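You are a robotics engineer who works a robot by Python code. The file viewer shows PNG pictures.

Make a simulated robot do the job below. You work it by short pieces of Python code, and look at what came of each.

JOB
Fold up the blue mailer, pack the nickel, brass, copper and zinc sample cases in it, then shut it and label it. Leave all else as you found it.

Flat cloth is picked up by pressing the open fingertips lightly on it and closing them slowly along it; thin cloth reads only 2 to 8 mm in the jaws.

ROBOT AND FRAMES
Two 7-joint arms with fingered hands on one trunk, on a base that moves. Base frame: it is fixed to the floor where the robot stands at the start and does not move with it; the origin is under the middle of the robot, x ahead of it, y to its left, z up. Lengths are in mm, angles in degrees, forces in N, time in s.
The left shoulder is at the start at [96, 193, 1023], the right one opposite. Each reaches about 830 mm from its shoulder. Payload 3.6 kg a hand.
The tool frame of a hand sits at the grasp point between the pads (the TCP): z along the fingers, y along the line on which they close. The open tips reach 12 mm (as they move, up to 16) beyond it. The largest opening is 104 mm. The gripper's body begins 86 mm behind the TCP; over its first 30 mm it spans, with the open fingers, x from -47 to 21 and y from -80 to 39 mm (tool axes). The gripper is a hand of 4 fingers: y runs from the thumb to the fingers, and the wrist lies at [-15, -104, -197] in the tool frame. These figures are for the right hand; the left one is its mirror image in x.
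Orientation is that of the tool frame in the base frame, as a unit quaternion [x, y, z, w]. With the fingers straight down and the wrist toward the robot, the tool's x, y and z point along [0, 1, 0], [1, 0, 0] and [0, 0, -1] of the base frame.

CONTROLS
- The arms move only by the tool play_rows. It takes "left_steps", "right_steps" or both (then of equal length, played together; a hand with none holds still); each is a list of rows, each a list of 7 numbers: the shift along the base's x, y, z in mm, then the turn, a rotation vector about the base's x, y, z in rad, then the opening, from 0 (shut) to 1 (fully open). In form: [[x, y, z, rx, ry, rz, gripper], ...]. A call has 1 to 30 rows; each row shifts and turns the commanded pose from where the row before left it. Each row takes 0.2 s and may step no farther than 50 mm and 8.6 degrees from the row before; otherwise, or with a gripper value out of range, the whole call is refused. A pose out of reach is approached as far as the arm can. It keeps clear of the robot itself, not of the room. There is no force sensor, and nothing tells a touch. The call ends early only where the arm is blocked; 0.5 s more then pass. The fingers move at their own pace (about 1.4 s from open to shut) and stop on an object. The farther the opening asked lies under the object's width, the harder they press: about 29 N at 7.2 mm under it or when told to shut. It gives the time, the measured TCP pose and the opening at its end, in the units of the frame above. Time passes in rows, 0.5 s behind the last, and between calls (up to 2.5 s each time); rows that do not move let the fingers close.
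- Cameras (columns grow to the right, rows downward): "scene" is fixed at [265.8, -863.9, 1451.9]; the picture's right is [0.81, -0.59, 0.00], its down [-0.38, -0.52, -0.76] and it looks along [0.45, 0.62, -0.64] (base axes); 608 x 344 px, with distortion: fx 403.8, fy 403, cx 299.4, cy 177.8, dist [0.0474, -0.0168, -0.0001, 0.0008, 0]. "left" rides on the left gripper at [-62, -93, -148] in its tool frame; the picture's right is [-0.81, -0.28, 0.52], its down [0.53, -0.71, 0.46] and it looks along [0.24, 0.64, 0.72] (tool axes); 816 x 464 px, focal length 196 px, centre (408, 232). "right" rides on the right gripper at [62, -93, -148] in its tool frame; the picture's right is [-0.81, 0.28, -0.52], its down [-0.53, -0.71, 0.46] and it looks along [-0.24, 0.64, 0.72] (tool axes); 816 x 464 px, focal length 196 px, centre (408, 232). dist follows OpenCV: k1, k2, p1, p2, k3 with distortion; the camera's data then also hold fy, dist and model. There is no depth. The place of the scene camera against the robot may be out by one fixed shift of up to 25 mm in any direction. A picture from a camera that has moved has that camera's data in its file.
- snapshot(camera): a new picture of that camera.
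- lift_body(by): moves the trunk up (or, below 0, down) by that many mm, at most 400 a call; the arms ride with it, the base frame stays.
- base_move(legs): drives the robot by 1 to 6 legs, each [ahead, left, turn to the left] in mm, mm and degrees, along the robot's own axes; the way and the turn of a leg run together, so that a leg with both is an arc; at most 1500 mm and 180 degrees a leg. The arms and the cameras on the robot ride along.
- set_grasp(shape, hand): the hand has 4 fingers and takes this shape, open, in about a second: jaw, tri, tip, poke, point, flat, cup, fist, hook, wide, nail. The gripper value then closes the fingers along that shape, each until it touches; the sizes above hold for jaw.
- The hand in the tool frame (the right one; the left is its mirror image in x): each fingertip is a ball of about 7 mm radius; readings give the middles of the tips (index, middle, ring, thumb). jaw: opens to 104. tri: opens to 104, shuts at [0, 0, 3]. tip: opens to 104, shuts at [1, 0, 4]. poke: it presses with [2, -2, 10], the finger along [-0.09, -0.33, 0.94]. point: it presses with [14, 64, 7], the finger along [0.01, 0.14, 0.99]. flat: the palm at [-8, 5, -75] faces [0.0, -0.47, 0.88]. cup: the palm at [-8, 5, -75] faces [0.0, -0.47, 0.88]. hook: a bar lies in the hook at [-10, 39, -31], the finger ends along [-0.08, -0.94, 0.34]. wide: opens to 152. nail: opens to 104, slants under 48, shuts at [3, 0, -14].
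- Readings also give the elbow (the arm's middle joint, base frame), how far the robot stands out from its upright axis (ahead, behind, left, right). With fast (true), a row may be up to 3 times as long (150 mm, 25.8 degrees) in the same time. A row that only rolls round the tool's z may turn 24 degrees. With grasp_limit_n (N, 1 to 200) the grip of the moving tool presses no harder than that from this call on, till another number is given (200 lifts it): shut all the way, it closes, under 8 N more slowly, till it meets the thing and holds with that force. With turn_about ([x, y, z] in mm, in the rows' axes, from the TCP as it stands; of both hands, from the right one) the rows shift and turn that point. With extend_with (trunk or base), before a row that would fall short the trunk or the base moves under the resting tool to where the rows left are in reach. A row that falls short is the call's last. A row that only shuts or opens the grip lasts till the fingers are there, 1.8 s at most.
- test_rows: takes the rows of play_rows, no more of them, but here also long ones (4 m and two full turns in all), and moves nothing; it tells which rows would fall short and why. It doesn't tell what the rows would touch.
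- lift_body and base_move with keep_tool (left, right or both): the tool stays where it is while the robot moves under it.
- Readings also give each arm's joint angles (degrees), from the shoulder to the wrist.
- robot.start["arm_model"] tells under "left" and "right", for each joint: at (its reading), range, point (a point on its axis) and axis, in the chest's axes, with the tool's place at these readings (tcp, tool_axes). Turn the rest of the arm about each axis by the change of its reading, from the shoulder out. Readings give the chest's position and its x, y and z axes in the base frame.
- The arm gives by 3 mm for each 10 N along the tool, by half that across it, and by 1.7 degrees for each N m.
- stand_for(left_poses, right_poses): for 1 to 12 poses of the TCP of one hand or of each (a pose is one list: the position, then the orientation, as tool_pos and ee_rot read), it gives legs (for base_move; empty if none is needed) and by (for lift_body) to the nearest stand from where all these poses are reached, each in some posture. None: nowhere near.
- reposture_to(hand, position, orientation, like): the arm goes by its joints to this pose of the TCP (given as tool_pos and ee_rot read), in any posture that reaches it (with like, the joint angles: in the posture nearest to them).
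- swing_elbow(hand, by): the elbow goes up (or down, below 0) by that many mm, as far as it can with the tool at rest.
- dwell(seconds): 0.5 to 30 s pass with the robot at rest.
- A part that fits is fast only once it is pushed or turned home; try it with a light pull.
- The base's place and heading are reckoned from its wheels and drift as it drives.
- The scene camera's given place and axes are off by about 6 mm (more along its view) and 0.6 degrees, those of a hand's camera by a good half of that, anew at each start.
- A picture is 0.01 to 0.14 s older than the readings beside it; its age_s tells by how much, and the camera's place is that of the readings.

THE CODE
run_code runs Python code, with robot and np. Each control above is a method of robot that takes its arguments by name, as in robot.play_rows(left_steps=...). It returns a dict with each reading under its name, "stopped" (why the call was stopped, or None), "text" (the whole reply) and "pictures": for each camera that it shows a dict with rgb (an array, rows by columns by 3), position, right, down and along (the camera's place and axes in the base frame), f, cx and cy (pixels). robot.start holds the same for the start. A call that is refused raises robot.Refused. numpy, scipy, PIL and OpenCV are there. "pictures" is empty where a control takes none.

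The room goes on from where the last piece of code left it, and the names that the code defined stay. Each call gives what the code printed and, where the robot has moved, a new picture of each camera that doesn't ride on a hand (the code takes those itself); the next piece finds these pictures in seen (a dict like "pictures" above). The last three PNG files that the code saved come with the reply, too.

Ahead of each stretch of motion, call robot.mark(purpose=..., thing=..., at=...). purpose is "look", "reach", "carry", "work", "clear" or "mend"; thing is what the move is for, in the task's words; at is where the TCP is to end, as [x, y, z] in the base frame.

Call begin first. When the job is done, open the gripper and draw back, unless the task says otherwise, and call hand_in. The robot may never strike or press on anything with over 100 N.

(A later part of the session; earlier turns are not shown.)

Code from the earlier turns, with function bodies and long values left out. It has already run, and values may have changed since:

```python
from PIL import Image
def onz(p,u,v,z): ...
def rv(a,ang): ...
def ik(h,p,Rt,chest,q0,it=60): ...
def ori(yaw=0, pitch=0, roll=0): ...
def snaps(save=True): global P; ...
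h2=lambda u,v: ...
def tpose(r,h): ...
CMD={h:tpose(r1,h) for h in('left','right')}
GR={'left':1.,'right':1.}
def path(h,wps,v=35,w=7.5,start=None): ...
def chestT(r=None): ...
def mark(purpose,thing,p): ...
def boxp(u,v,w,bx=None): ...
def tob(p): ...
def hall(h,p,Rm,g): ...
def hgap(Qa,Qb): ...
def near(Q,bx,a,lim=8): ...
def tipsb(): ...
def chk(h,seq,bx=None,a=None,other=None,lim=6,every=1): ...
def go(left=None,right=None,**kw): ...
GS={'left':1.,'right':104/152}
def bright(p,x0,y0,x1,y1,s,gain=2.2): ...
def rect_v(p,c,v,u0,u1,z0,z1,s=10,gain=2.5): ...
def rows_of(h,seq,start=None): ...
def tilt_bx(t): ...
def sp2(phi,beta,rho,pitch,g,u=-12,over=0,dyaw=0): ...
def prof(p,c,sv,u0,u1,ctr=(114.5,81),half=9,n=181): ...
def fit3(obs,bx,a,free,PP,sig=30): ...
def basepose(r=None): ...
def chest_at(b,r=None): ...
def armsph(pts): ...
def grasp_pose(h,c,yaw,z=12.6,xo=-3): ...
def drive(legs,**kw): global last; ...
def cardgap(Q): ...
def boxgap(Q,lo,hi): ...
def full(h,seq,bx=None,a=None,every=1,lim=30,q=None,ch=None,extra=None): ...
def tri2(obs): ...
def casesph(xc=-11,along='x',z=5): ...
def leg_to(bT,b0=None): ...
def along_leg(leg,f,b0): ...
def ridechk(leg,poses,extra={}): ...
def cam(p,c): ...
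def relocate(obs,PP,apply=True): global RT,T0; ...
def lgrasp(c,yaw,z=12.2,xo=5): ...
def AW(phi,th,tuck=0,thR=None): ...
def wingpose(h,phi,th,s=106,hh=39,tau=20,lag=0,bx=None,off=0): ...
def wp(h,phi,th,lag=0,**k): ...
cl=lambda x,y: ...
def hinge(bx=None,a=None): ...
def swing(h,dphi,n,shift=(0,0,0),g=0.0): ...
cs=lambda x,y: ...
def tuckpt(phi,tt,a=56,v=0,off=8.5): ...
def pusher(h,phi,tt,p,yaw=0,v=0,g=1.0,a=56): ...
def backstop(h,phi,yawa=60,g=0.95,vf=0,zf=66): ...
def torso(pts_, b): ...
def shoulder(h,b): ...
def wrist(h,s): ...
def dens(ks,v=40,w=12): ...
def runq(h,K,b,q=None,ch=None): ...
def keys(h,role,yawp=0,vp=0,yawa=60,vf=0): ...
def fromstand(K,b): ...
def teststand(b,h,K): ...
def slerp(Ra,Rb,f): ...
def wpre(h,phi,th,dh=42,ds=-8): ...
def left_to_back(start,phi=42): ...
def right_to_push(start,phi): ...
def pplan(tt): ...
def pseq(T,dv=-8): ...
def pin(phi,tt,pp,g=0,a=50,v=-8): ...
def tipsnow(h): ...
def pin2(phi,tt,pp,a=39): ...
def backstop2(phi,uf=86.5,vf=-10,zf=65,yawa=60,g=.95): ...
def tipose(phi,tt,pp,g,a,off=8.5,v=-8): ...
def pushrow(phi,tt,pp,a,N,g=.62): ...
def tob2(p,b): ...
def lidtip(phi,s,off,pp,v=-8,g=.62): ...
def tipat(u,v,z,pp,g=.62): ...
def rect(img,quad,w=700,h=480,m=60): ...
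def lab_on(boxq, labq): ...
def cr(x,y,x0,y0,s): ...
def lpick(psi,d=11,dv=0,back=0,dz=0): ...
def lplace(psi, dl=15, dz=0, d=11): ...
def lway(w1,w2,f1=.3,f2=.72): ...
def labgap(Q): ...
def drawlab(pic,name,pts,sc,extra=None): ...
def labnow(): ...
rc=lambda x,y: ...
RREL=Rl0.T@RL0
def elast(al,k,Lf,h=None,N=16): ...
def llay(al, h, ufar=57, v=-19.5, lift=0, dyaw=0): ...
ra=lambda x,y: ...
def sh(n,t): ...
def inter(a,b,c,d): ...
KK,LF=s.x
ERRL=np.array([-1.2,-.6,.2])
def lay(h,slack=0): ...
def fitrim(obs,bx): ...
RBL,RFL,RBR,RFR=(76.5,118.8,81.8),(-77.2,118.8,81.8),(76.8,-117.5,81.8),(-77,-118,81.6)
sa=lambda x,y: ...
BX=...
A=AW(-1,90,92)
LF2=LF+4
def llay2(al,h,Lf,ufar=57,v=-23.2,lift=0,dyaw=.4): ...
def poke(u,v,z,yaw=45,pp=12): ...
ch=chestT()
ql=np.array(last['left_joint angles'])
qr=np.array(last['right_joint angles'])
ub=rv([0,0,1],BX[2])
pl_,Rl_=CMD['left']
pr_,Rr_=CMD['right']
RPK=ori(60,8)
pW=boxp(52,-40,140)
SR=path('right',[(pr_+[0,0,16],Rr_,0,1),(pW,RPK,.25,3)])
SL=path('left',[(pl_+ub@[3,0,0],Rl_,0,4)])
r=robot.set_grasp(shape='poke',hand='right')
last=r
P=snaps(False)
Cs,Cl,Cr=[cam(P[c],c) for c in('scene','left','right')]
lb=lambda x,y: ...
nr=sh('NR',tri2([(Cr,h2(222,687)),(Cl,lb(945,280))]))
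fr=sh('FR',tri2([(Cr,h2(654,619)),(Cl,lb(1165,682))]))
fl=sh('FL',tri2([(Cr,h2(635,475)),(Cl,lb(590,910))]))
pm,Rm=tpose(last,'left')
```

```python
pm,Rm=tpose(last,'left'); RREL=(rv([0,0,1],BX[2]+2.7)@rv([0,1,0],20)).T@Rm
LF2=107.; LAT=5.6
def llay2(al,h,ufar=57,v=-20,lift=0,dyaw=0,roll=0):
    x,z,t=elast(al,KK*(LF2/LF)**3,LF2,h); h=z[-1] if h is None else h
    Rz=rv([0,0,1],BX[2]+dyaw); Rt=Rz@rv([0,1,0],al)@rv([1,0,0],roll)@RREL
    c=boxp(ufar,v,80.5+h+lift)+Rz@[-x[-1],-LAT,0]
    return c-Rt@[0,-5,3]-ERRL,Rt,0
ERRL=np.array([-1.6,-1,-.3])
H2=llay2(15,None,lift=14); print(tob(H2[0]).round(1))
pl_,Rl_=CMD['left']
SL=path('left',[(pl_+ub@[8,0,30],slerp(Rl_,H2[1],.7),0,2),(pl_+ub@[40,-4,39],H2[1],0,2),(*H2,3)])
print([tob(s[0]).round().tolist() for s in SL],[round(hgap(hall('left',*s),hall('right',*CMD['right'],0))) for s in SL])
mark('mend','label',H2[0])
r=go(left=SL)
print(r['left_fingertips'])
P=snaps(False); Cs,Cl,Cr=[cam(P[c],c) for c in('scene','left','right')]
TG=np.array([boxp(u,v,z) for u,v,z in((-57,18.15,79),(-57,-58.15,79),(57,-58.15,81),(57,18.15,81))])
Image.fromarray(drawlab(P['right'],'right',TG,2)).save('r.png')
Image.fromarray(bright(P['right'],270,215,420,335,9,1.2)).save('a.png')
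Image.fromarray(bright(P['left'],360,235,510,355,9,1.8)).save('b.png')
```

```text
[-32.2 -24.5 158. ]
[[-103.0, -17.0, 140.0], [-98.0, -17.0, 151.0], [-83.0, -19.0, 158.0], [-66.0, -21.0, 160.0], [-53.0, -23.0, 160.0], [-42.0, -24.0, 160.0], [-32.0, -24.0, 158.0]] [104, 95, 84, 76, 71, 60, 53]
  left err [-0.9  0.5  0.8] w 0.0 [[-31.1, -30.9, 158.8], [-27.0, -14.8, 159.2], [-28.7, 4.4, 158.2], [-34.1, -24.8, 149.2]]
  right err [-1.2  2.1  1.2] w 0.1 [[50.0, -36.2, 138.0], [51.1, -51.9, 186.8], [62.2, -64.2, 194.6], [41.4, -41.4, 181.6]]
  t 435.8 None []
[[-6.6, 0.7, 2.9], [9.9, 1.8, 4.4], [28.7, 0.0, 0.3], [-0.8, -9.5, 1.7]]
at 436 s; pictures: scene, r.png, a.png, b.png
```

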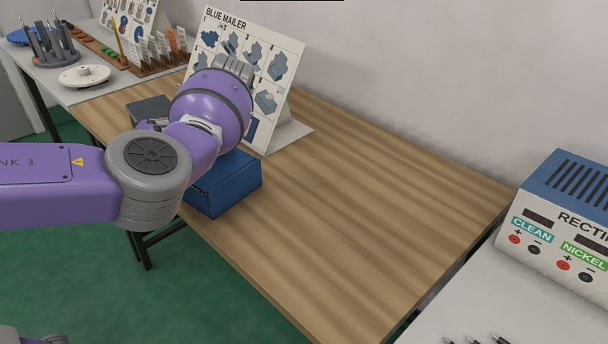

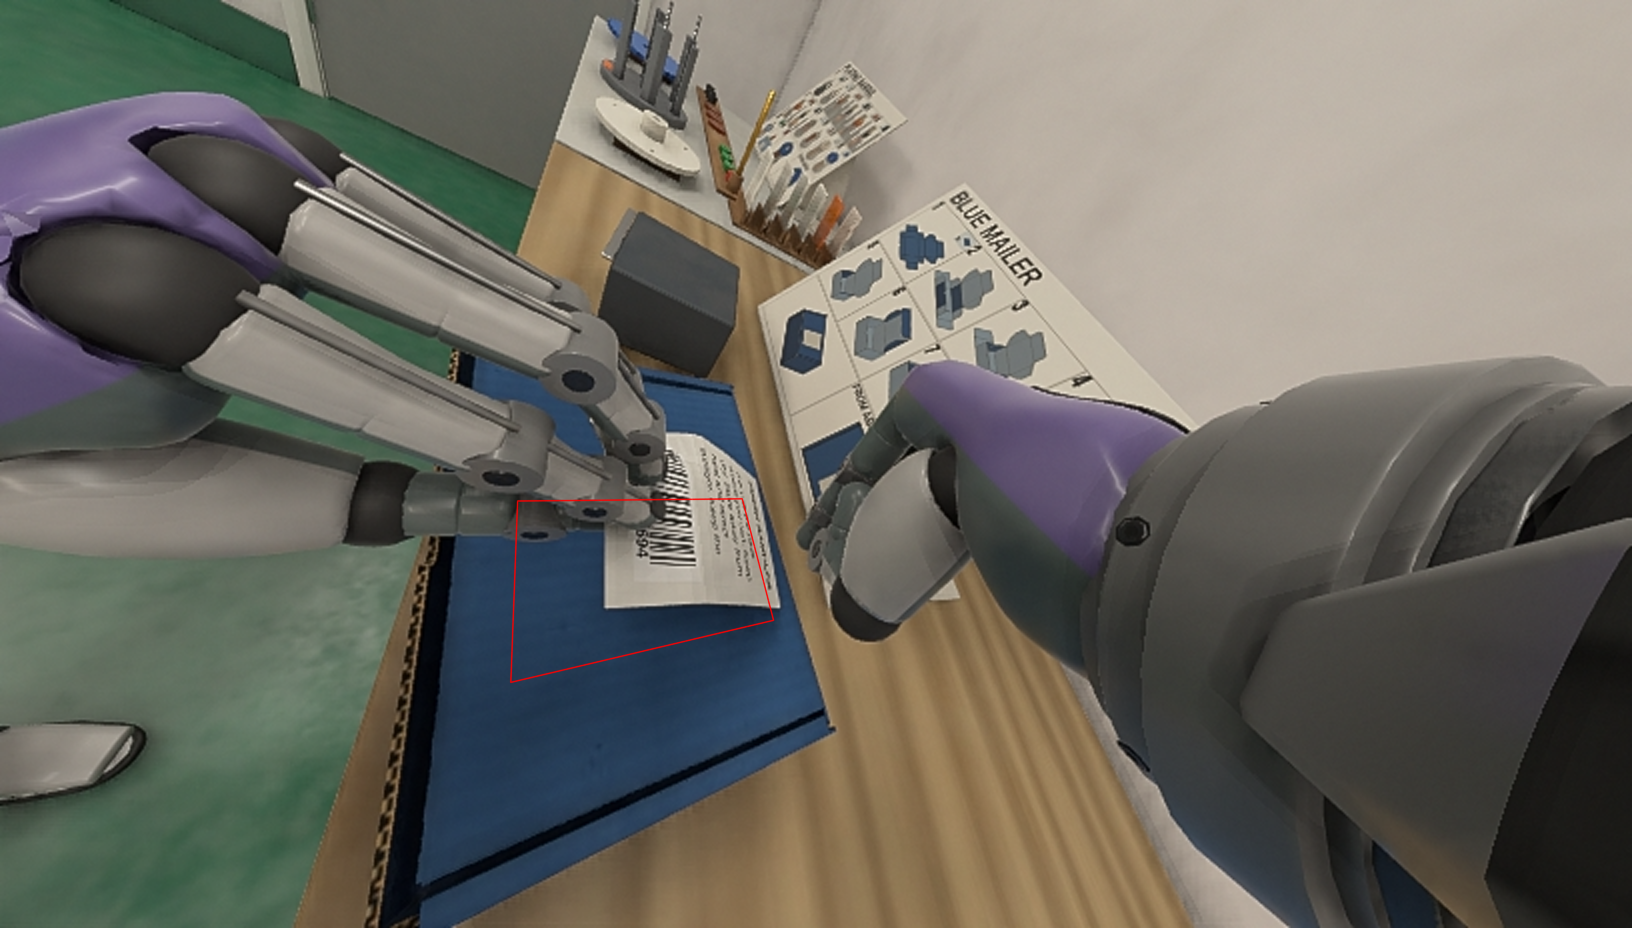

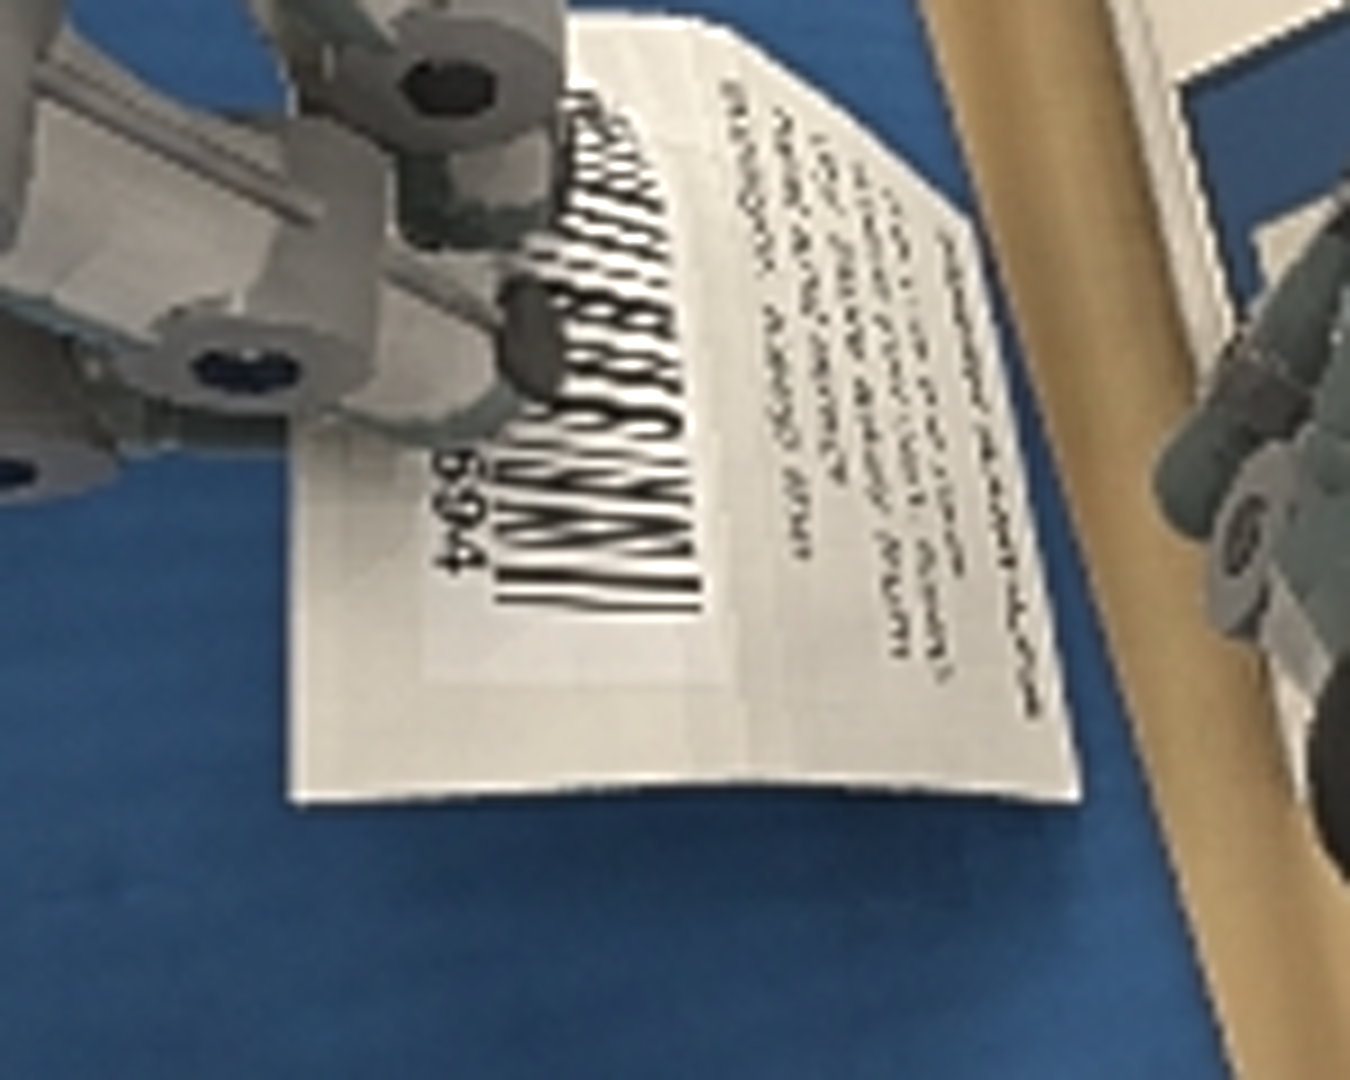

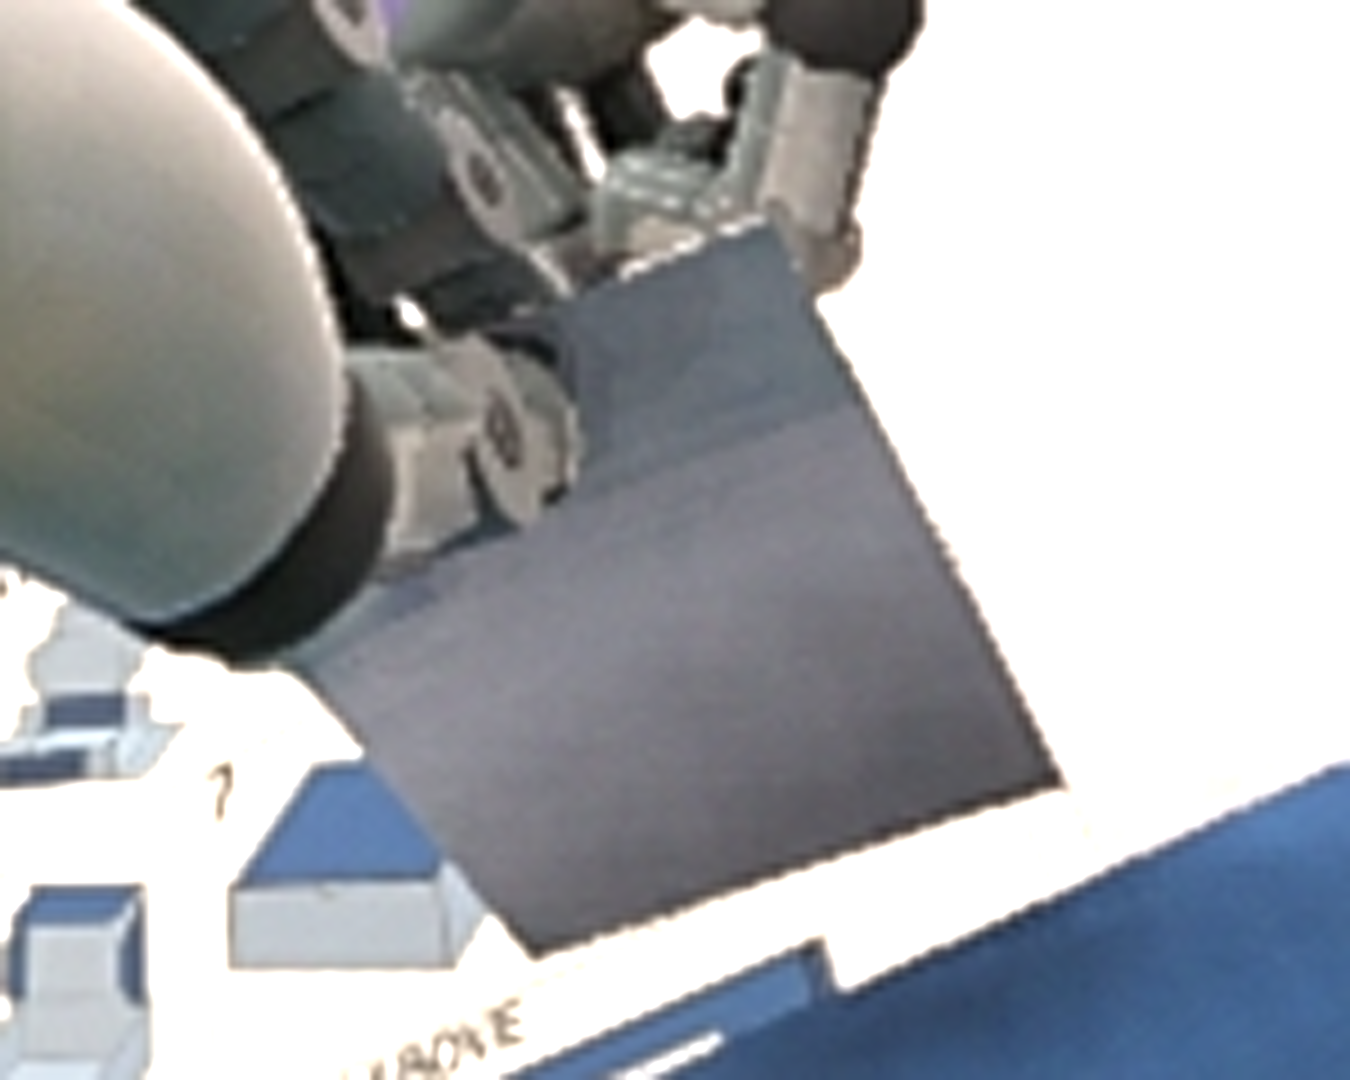

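```python
lb=lambda x,y:cr(x,y,360,235,9); ra=lambda x,y:cr(x,y,270,215,9)
nr=sh('NR',tri2([(Cr,ra(290,802)),(Cl,lb(773,220))])); fr=sh('FR',tri2([(Cr,ra(1083,802)),(Cl,lb(1063,785))])); fl=sh('FL',tri2([(Cr,ra(972,220)),(Cl,lb(535,960))]))
print('far yaw',np.degrees(np.arctan2(-(fl-fr)[0],(fl-fr)[1])),'side yaw',np.degrees(np.arctan2((fr-nr)[1],(fr-nr)[0])),np.linalg.norm(fr-nr),(fl+fr)/2)
pm,Rm=tpose(last,'left'); print('TCP',tob(pm).round(1),'pinch',tob(pm+Rm@[0,-5,3]).round(1))
print(last['right_fingertips'])
```

```text
NR [-39.9 -57.8 152.1] [1.5, 1.0]
FR [ 55.1 -55.2  93.8] [0.0, 0.0]
FL [ 57.1  19.2 101.4] [0.9, 0.9]
far yaw -1.518611570965647 side yaw 1.5623179210761429 111.51308194473707 [ 56.06776449 -18.02380584  97.61001358]
TCP [-33.1 -24.  158.8] pinch [-31.6 -24.3 153.2]
[[1.7, 0.5, 3.3], [-8.5, -4.7, -46.7], [-24.8, -7.0, -54.9], [5.5, -2.7, -41.2]]
at 436 s; pictures: none, as the robot has not moved
```

```python
LF2=105.7; LAT=5.2; ERRL=np.array([-1.3,-.6,-.2]); ERRR=np.array([-1,1.5,1.])
kw=dict(ufar=56.5,roll=-5)
SL=path('left',[(*llay2(16,None,lift=8,ufar=56.5,roll=-3.5),1),(*llay2(18,None,lift=0,**kw),1),(*llay2(21,52,**kw),1),(*llay2(24,44,**kw),1),(*llay2(27,37,**kw),1),(*llay2(29,32,**kw),1),(*llay2(30,30,**kw),1)])
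def pk(u,v,z,yaw=60,pp=8):
    Rt=ori(yaw,pp); return boxp(u,v,z+7)-Rt@[2,.5,3.3]-ERRR,Rt,1.0
SR=path('right',[(*pk(42,-20.5,108),7)])
print([tob(s[0]).round().tolist() for s in SL],[round(hgap(hall('left',*SL[i]),hall('right',*SR[i][:2],0))) for i in range(7)]); chk('left',SL,lim=15)
mark('mend','label',SL[-1][0])
r=go(left=SL,right=SR)
def look(x0=250,y0=215,x1=450,y1=385,s=6):
    global P,Cs,Cl,Cr
    P=snaps(False); Cs,Cl,Cr=[cam(P[c],c) for c in('scene','left','right')]
    Image.fromarray(drawlab(P['right'],'right',TG,2)).save('r.png')
    Image.fromarray(bright(P['right'],x0,y0,x1,y1,s,1.15)).save('a.png')
    Image.fromarray(bright(P['left'],350,225,520,355,8,1.8)).save('b.png')
look()
```

```text
[[-32.0, -24.0, 152.0], [-30.0, -24.0, 146.0], [-35.0, -24.0, 138.0], [-39.0, -24.0, 130.0], [-41.0, -24.0, 123.0], [-42.0, -24.0, 118.0], [-43.0, -24.0, 116.0]] [52, 49, 52, 53, 54, 53, 52]
  left err [-0.9 -0.7 -1.4] w 0.0 [[-41.2, -31.6, 115.1], [-37.8, -15.4, 113.2], [-40.5, 3.6, 111.4], [-46.9, -26.3, 106.2]]
  right err [0.2 0.  0. ] w 0.1 [[43.3, -22.2, 114.0], [44.4, -38.0, 162.8], [55.5, -50.3, 170.6], [34.7, -27.5, 157.6]]
  t 437.7 None []
at 438 s; pictures: scene, r.png, a.png, b.png
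```

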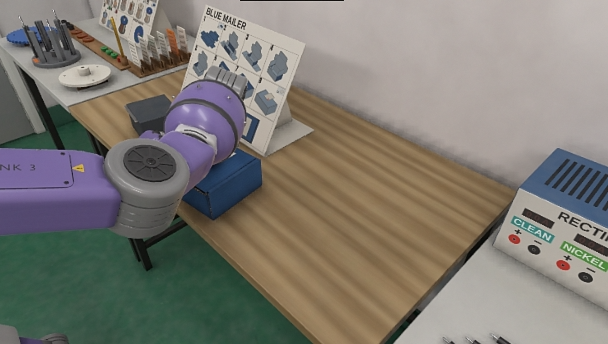

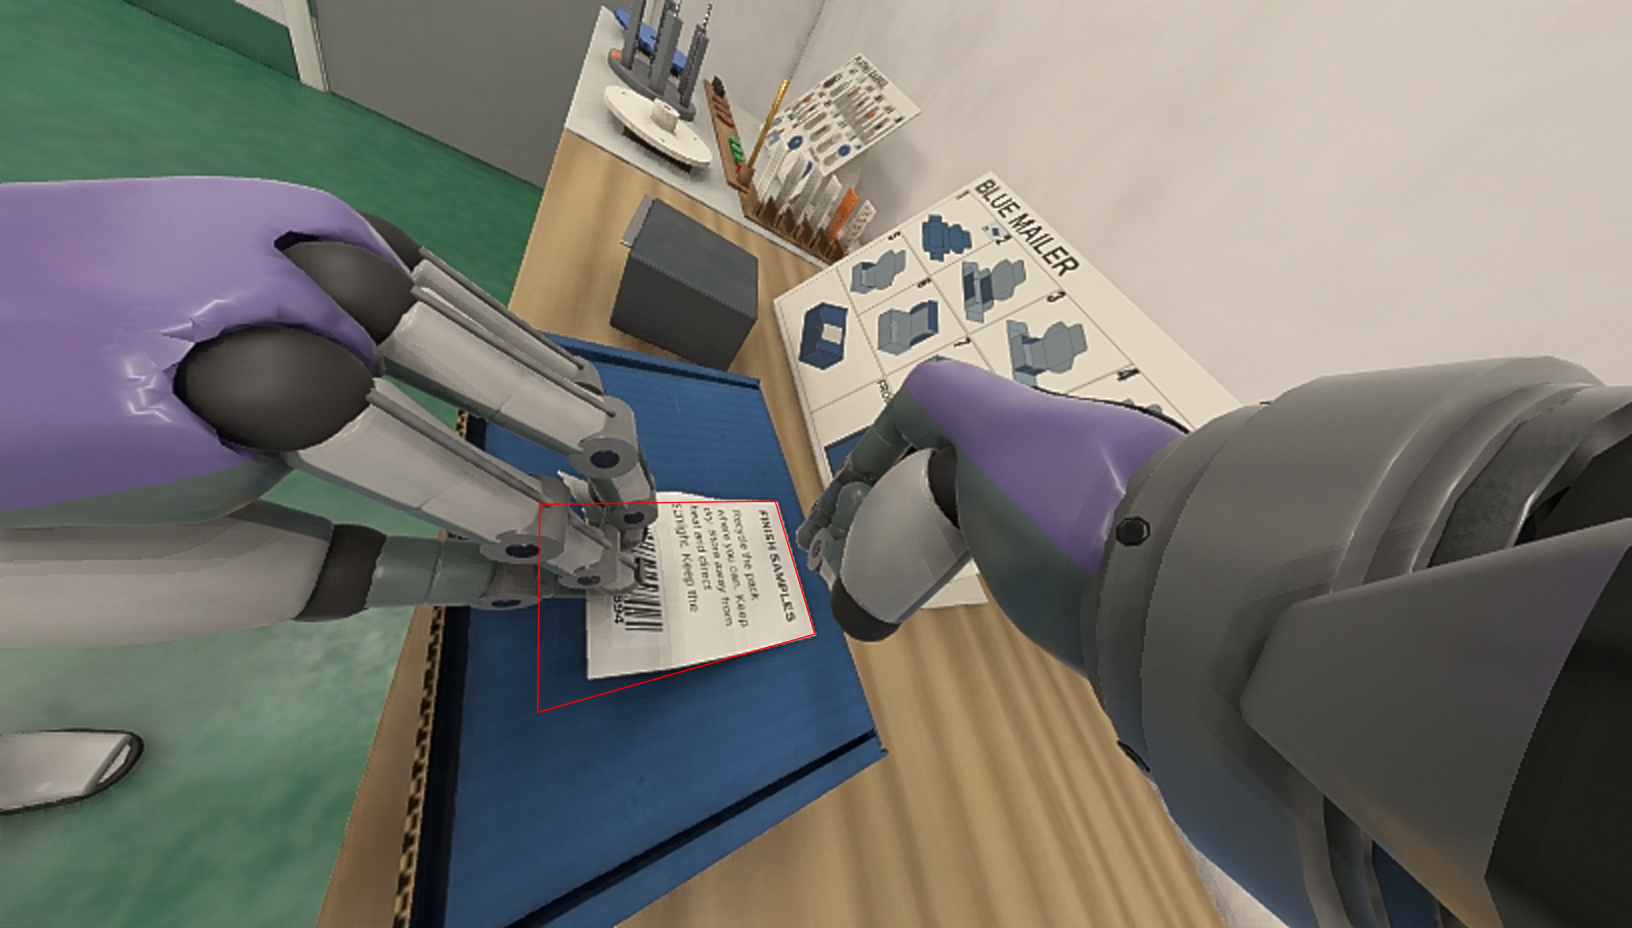

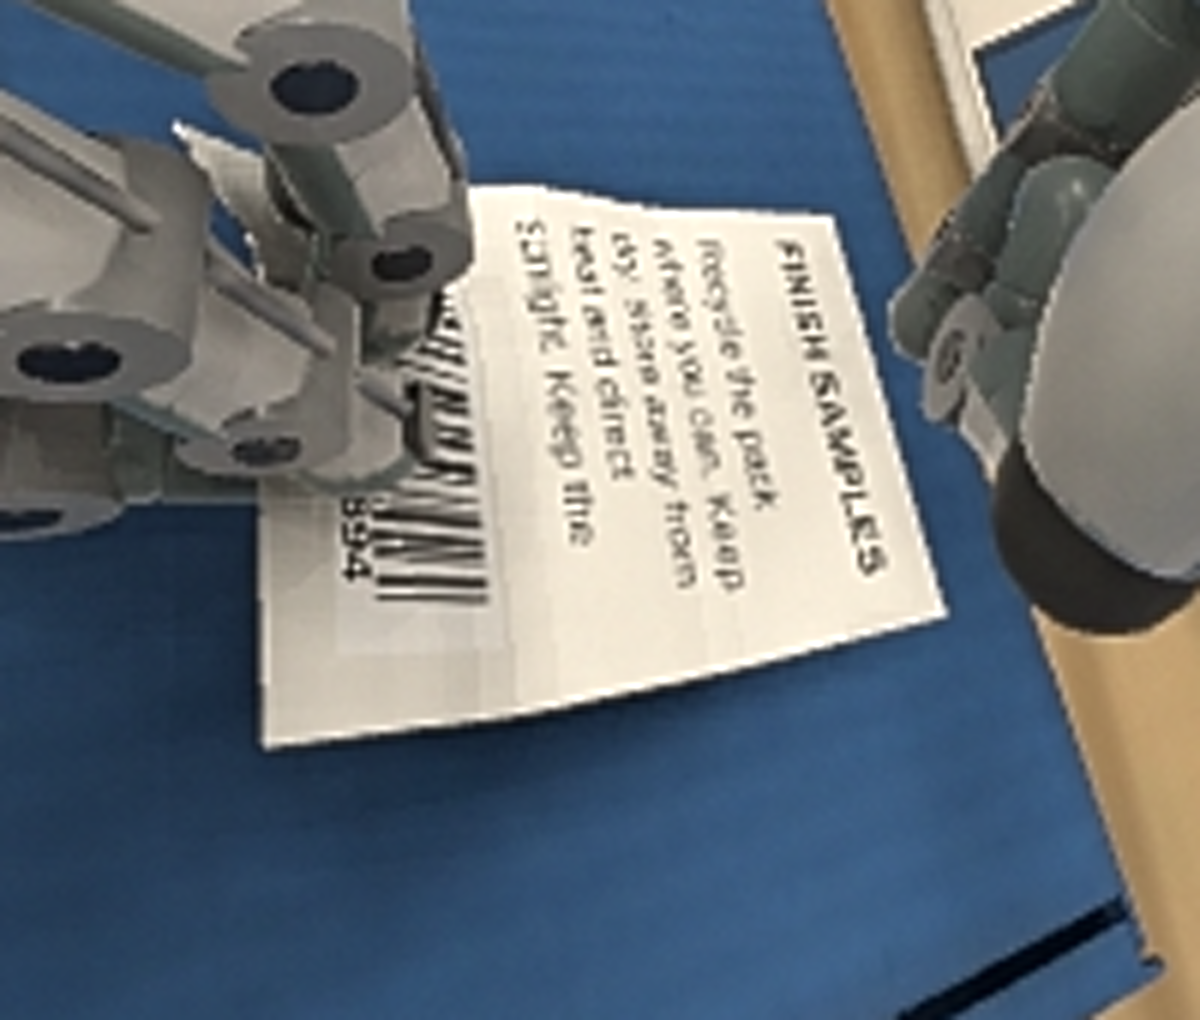

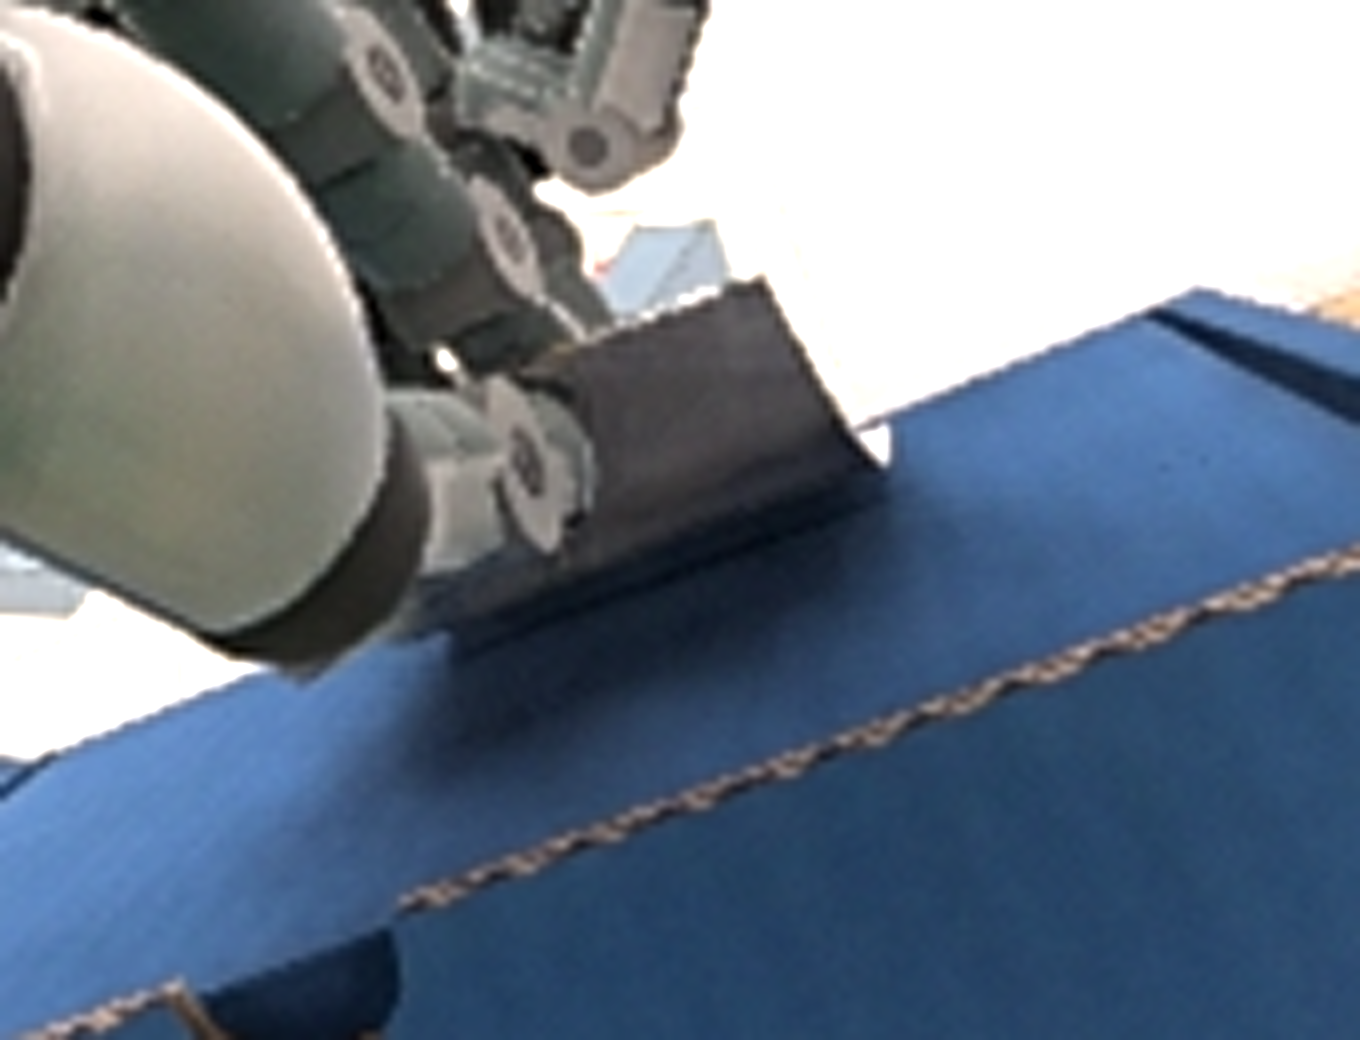

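```python
ERRR=np.array([.2,0,0.])
def lidz(u): return 81-(76-u)*0.022
SR=path('right',[(*pk(42,-20.5,lidz(42)+9),1),(*pk(42,-20.5,lidz(42)+1),1),(*pk(42,-20.5,lidz(42)-6),2)])
mark('work','label',SR[-1][0])
r=go(right=SR,grasp_limit_n=200); print(r['right_fingertips'])
look()
```

```text
left err [-1.1 -0.6 -1.3] w 0.0 [[-41.5, -31.5, 115.2], [-38.1, -15.3, 113.4], [-40.8, 3.7, 111.5], [-47.2, -26.2, 106.3]]
  right err [1.7 2.4 5.2] w 0.1 [[42.1, -19.0, 86.6], [44.5, -34.2, 135.2], [55.6, -46.6, 143.1], [34.9, -23.7, 130.0]]
  t 438.9 None []
[[2.6, -1.1, 3.0], [-8.5, -4.7, -46.7], [-24.8, -7.0, -54.9], [5.5, -2.7, -41.2]]
at 439 s; pictures: scene, r.png, a.png, b.png
```

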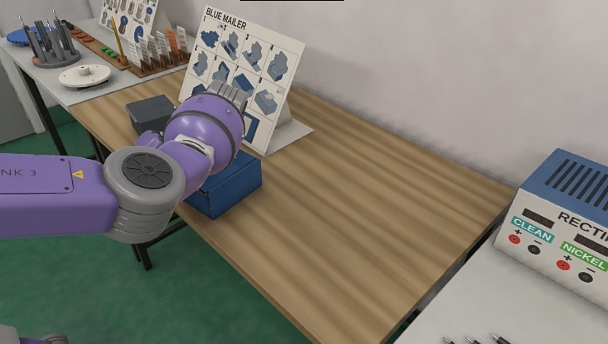

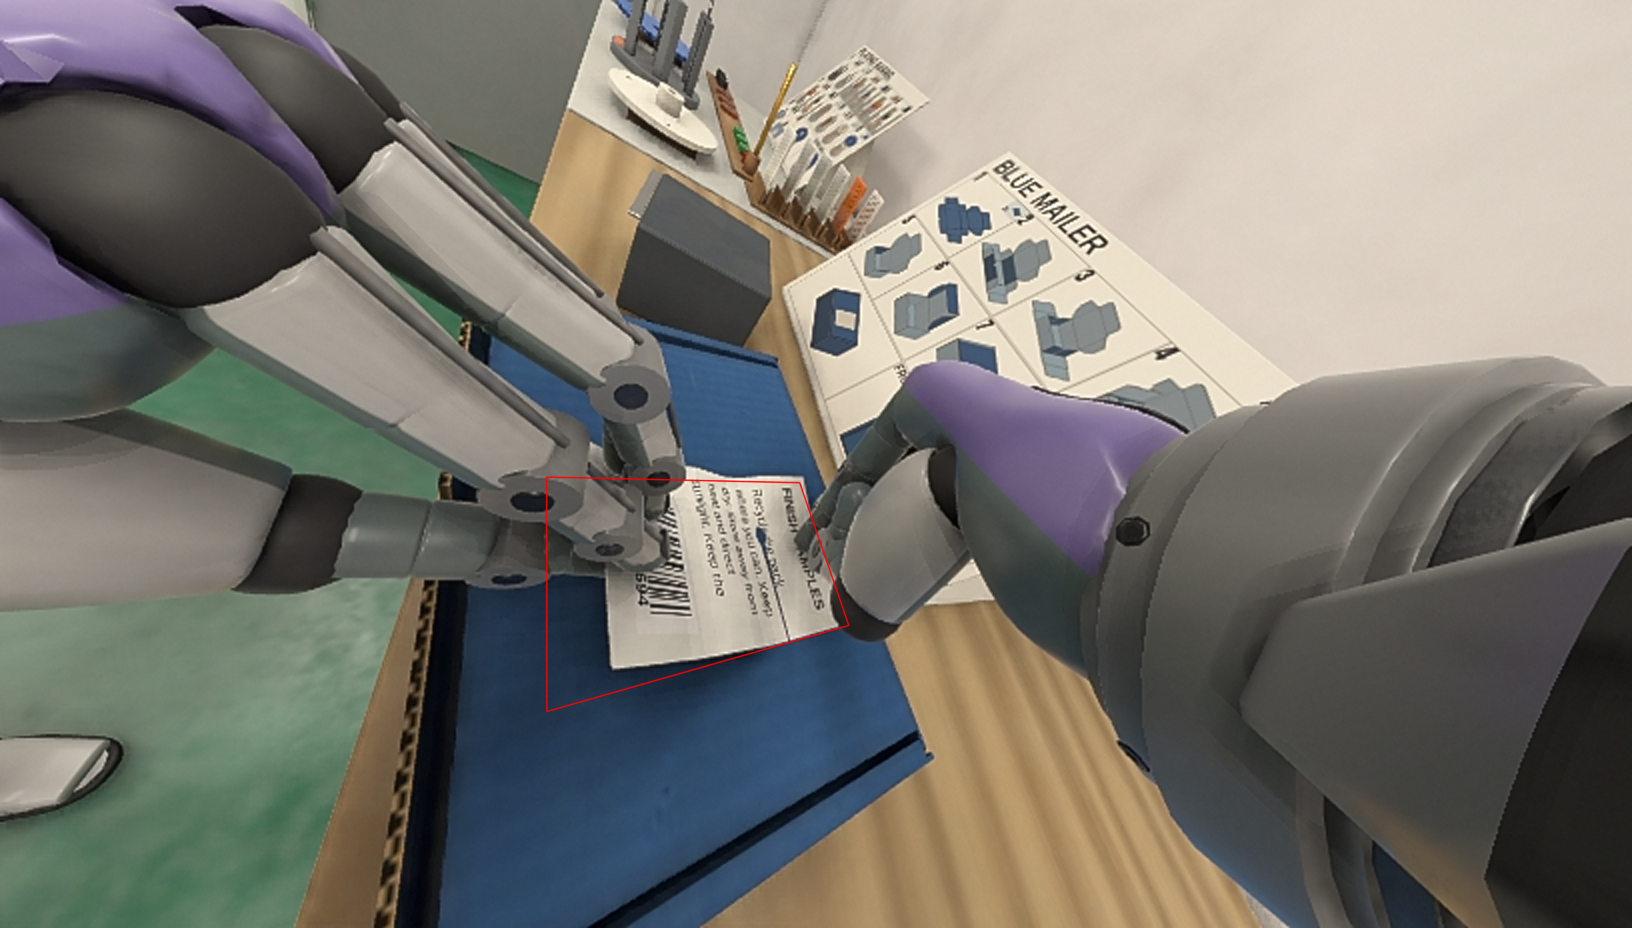

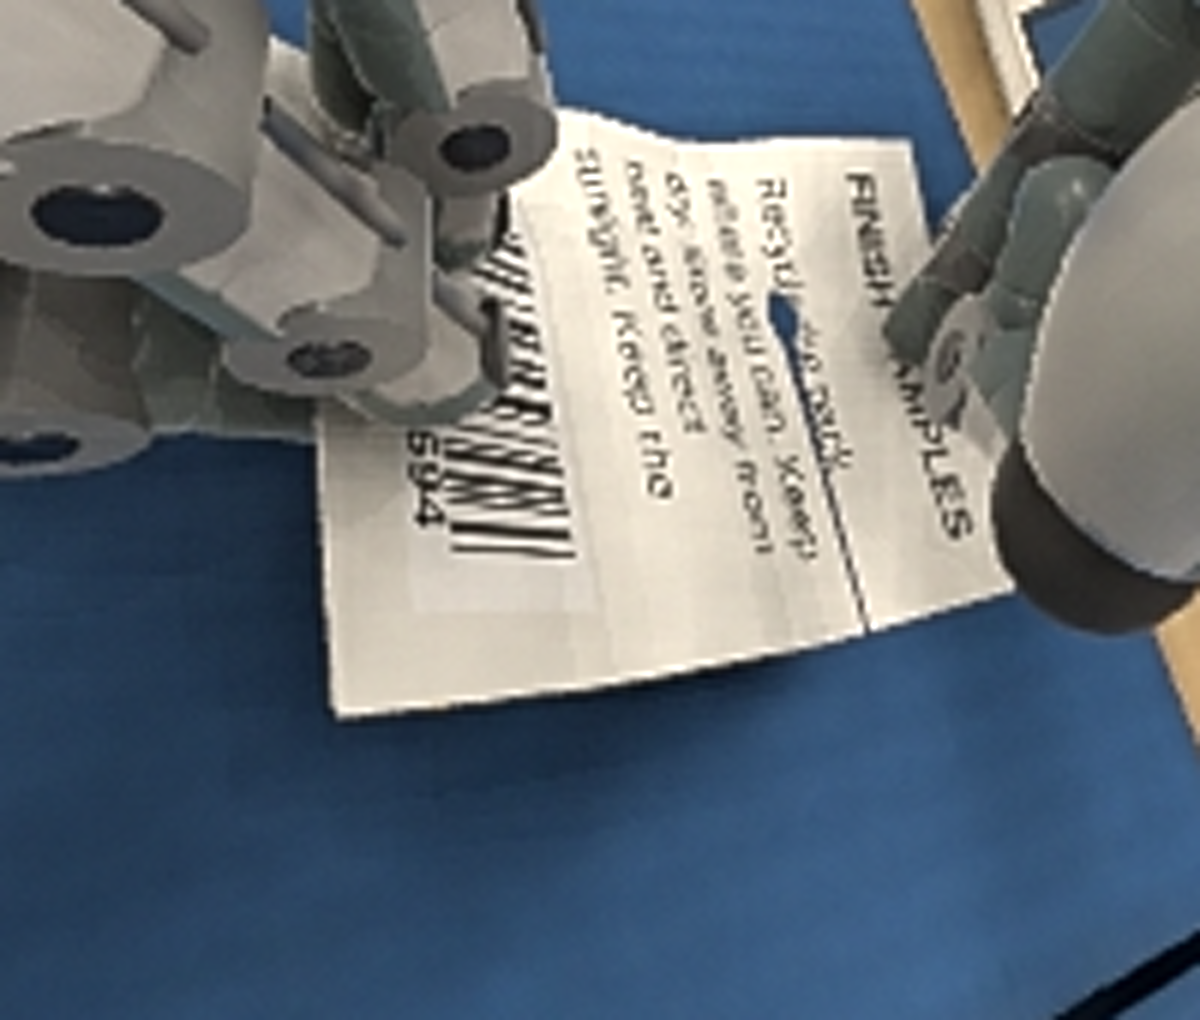

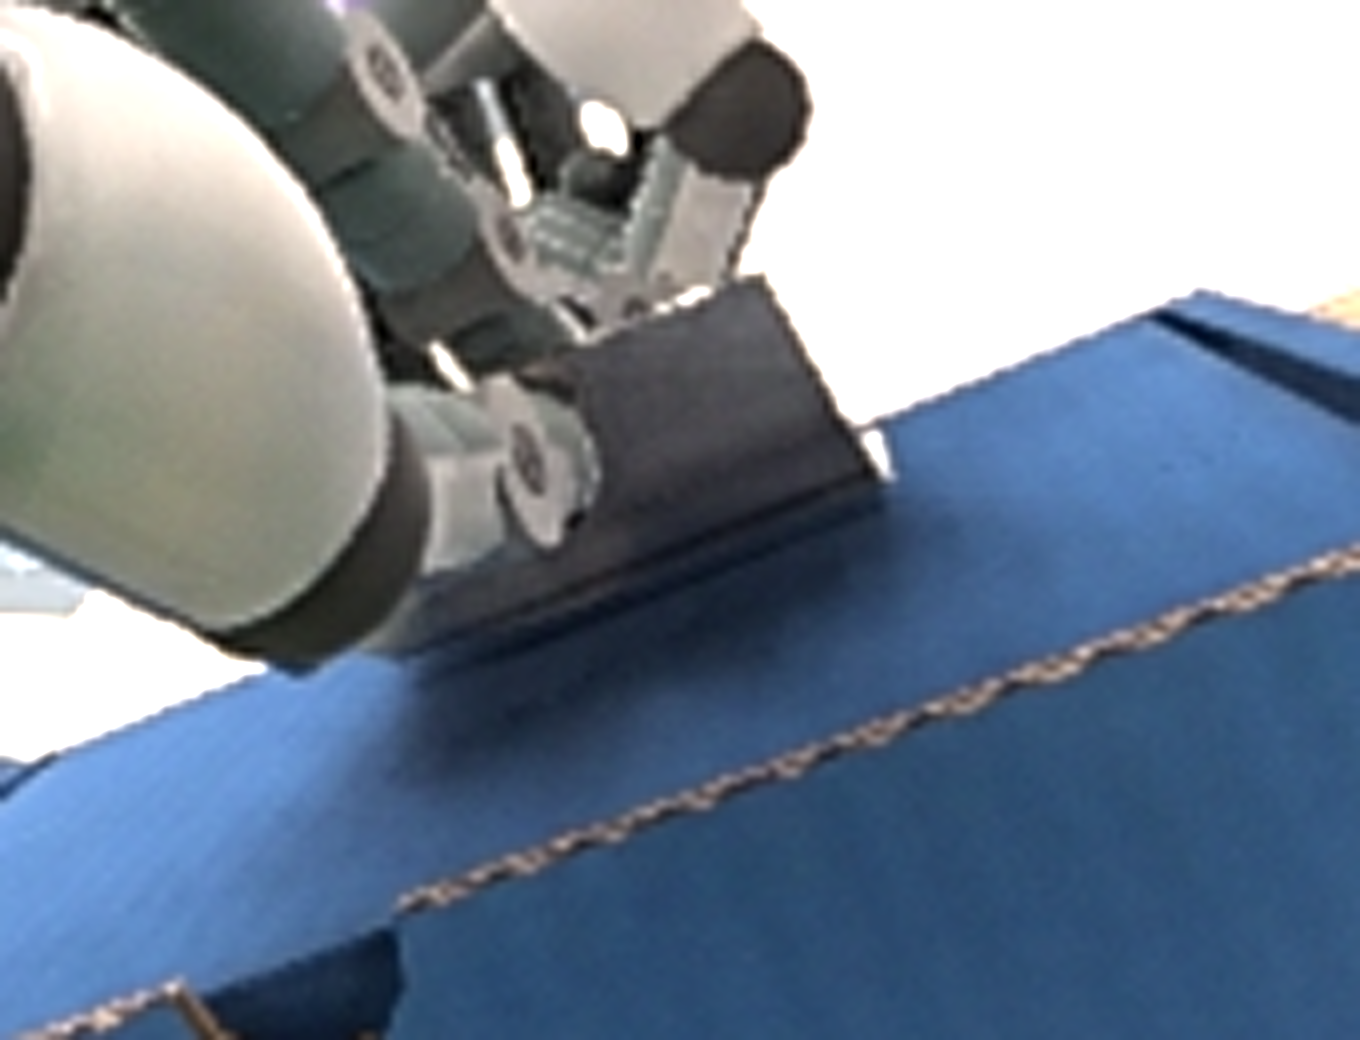

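```python
def taps(pts,start,z0=None,up=9,dn=6,end=None,**k):
    S=[]; cur=start
    for u,v in pts:
        S.append(pk(cur[0],cur[1],lidz(cur[0])+up-2,**k))
        d=np.hypot(u-cur[0],v-cur[1]); n=int(np.ceil(d/32))
        for i in range(1,n+1): S.append(pk(cur[0]+(u-cur[0])*i/n,cur[1]+(v-cur[1])*i/n,lidz(u)+(up if i==n else up+3),**k))
        dd=dn+max(0,(60-u))*0.02
        S+= [pk(u,v,lidz(u)-2,**k),pk(u,v,lidz(u)-dd,**k),pk(u,v,lidz(u)-dd,**k)]; cur=(u,v)
    return S
Lnow=(*tpose(last,'left'),.15)
for u,v in((42,-46),(42,6),(14,-20),(14,-46),(14,6)): print(u,v,round(hgap(hall('left',*Lnow),hall('right',*pk(u,v,74)[:2],0))))
SR=taps([(42,6),(42,-46)],(42,-20.5))
SR+=[pk(42,-46,lidz(42)+8),pk(28,-34,lidz(20)+18),pk(15,-21,lidz(15)+20)]
print(len(SR),min(hgap(hall('left',*Lnow),hall('right',*s[:2],0)) for s in SR))
```

```text
42 -46 48
42 6 25
14 -20 13
14 -46 28
14 6 9
14 20.78914229541968
at 439 s; pictures: none, as the robot has not moved
```

```python
mark('work','label',SR[-1][0])
r=go(right=SR); print(r['right_fingertips'])
look(270,215,450,365,7)
```

```text
left err [-0.9 -0.7 -1.2] w 0.0 [[-41.2, -31.6, 115.3], [-37.8, -15.4, 113.5], [-40.5, 3.6, 111.6], [-46.9, -26.3, 106.4]]
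  right err [ 1.9 -1.4  2.4] w 0.1 [[14.6, -22.6, 109.4], [18.0, -38.3, 157.9], [29.1, -50.6, 165.8], [8.3, -27.8, 152.7]]
  t 442.2 None []
[[3.6, -0.8, 2.8], [-8.5, -4.7, -46.7], [-24.8, -7.0, -54.9], [5.5, -2.7, -41.2]]
at 442 s; pictures: scene, r.png, a.png, b.png
```

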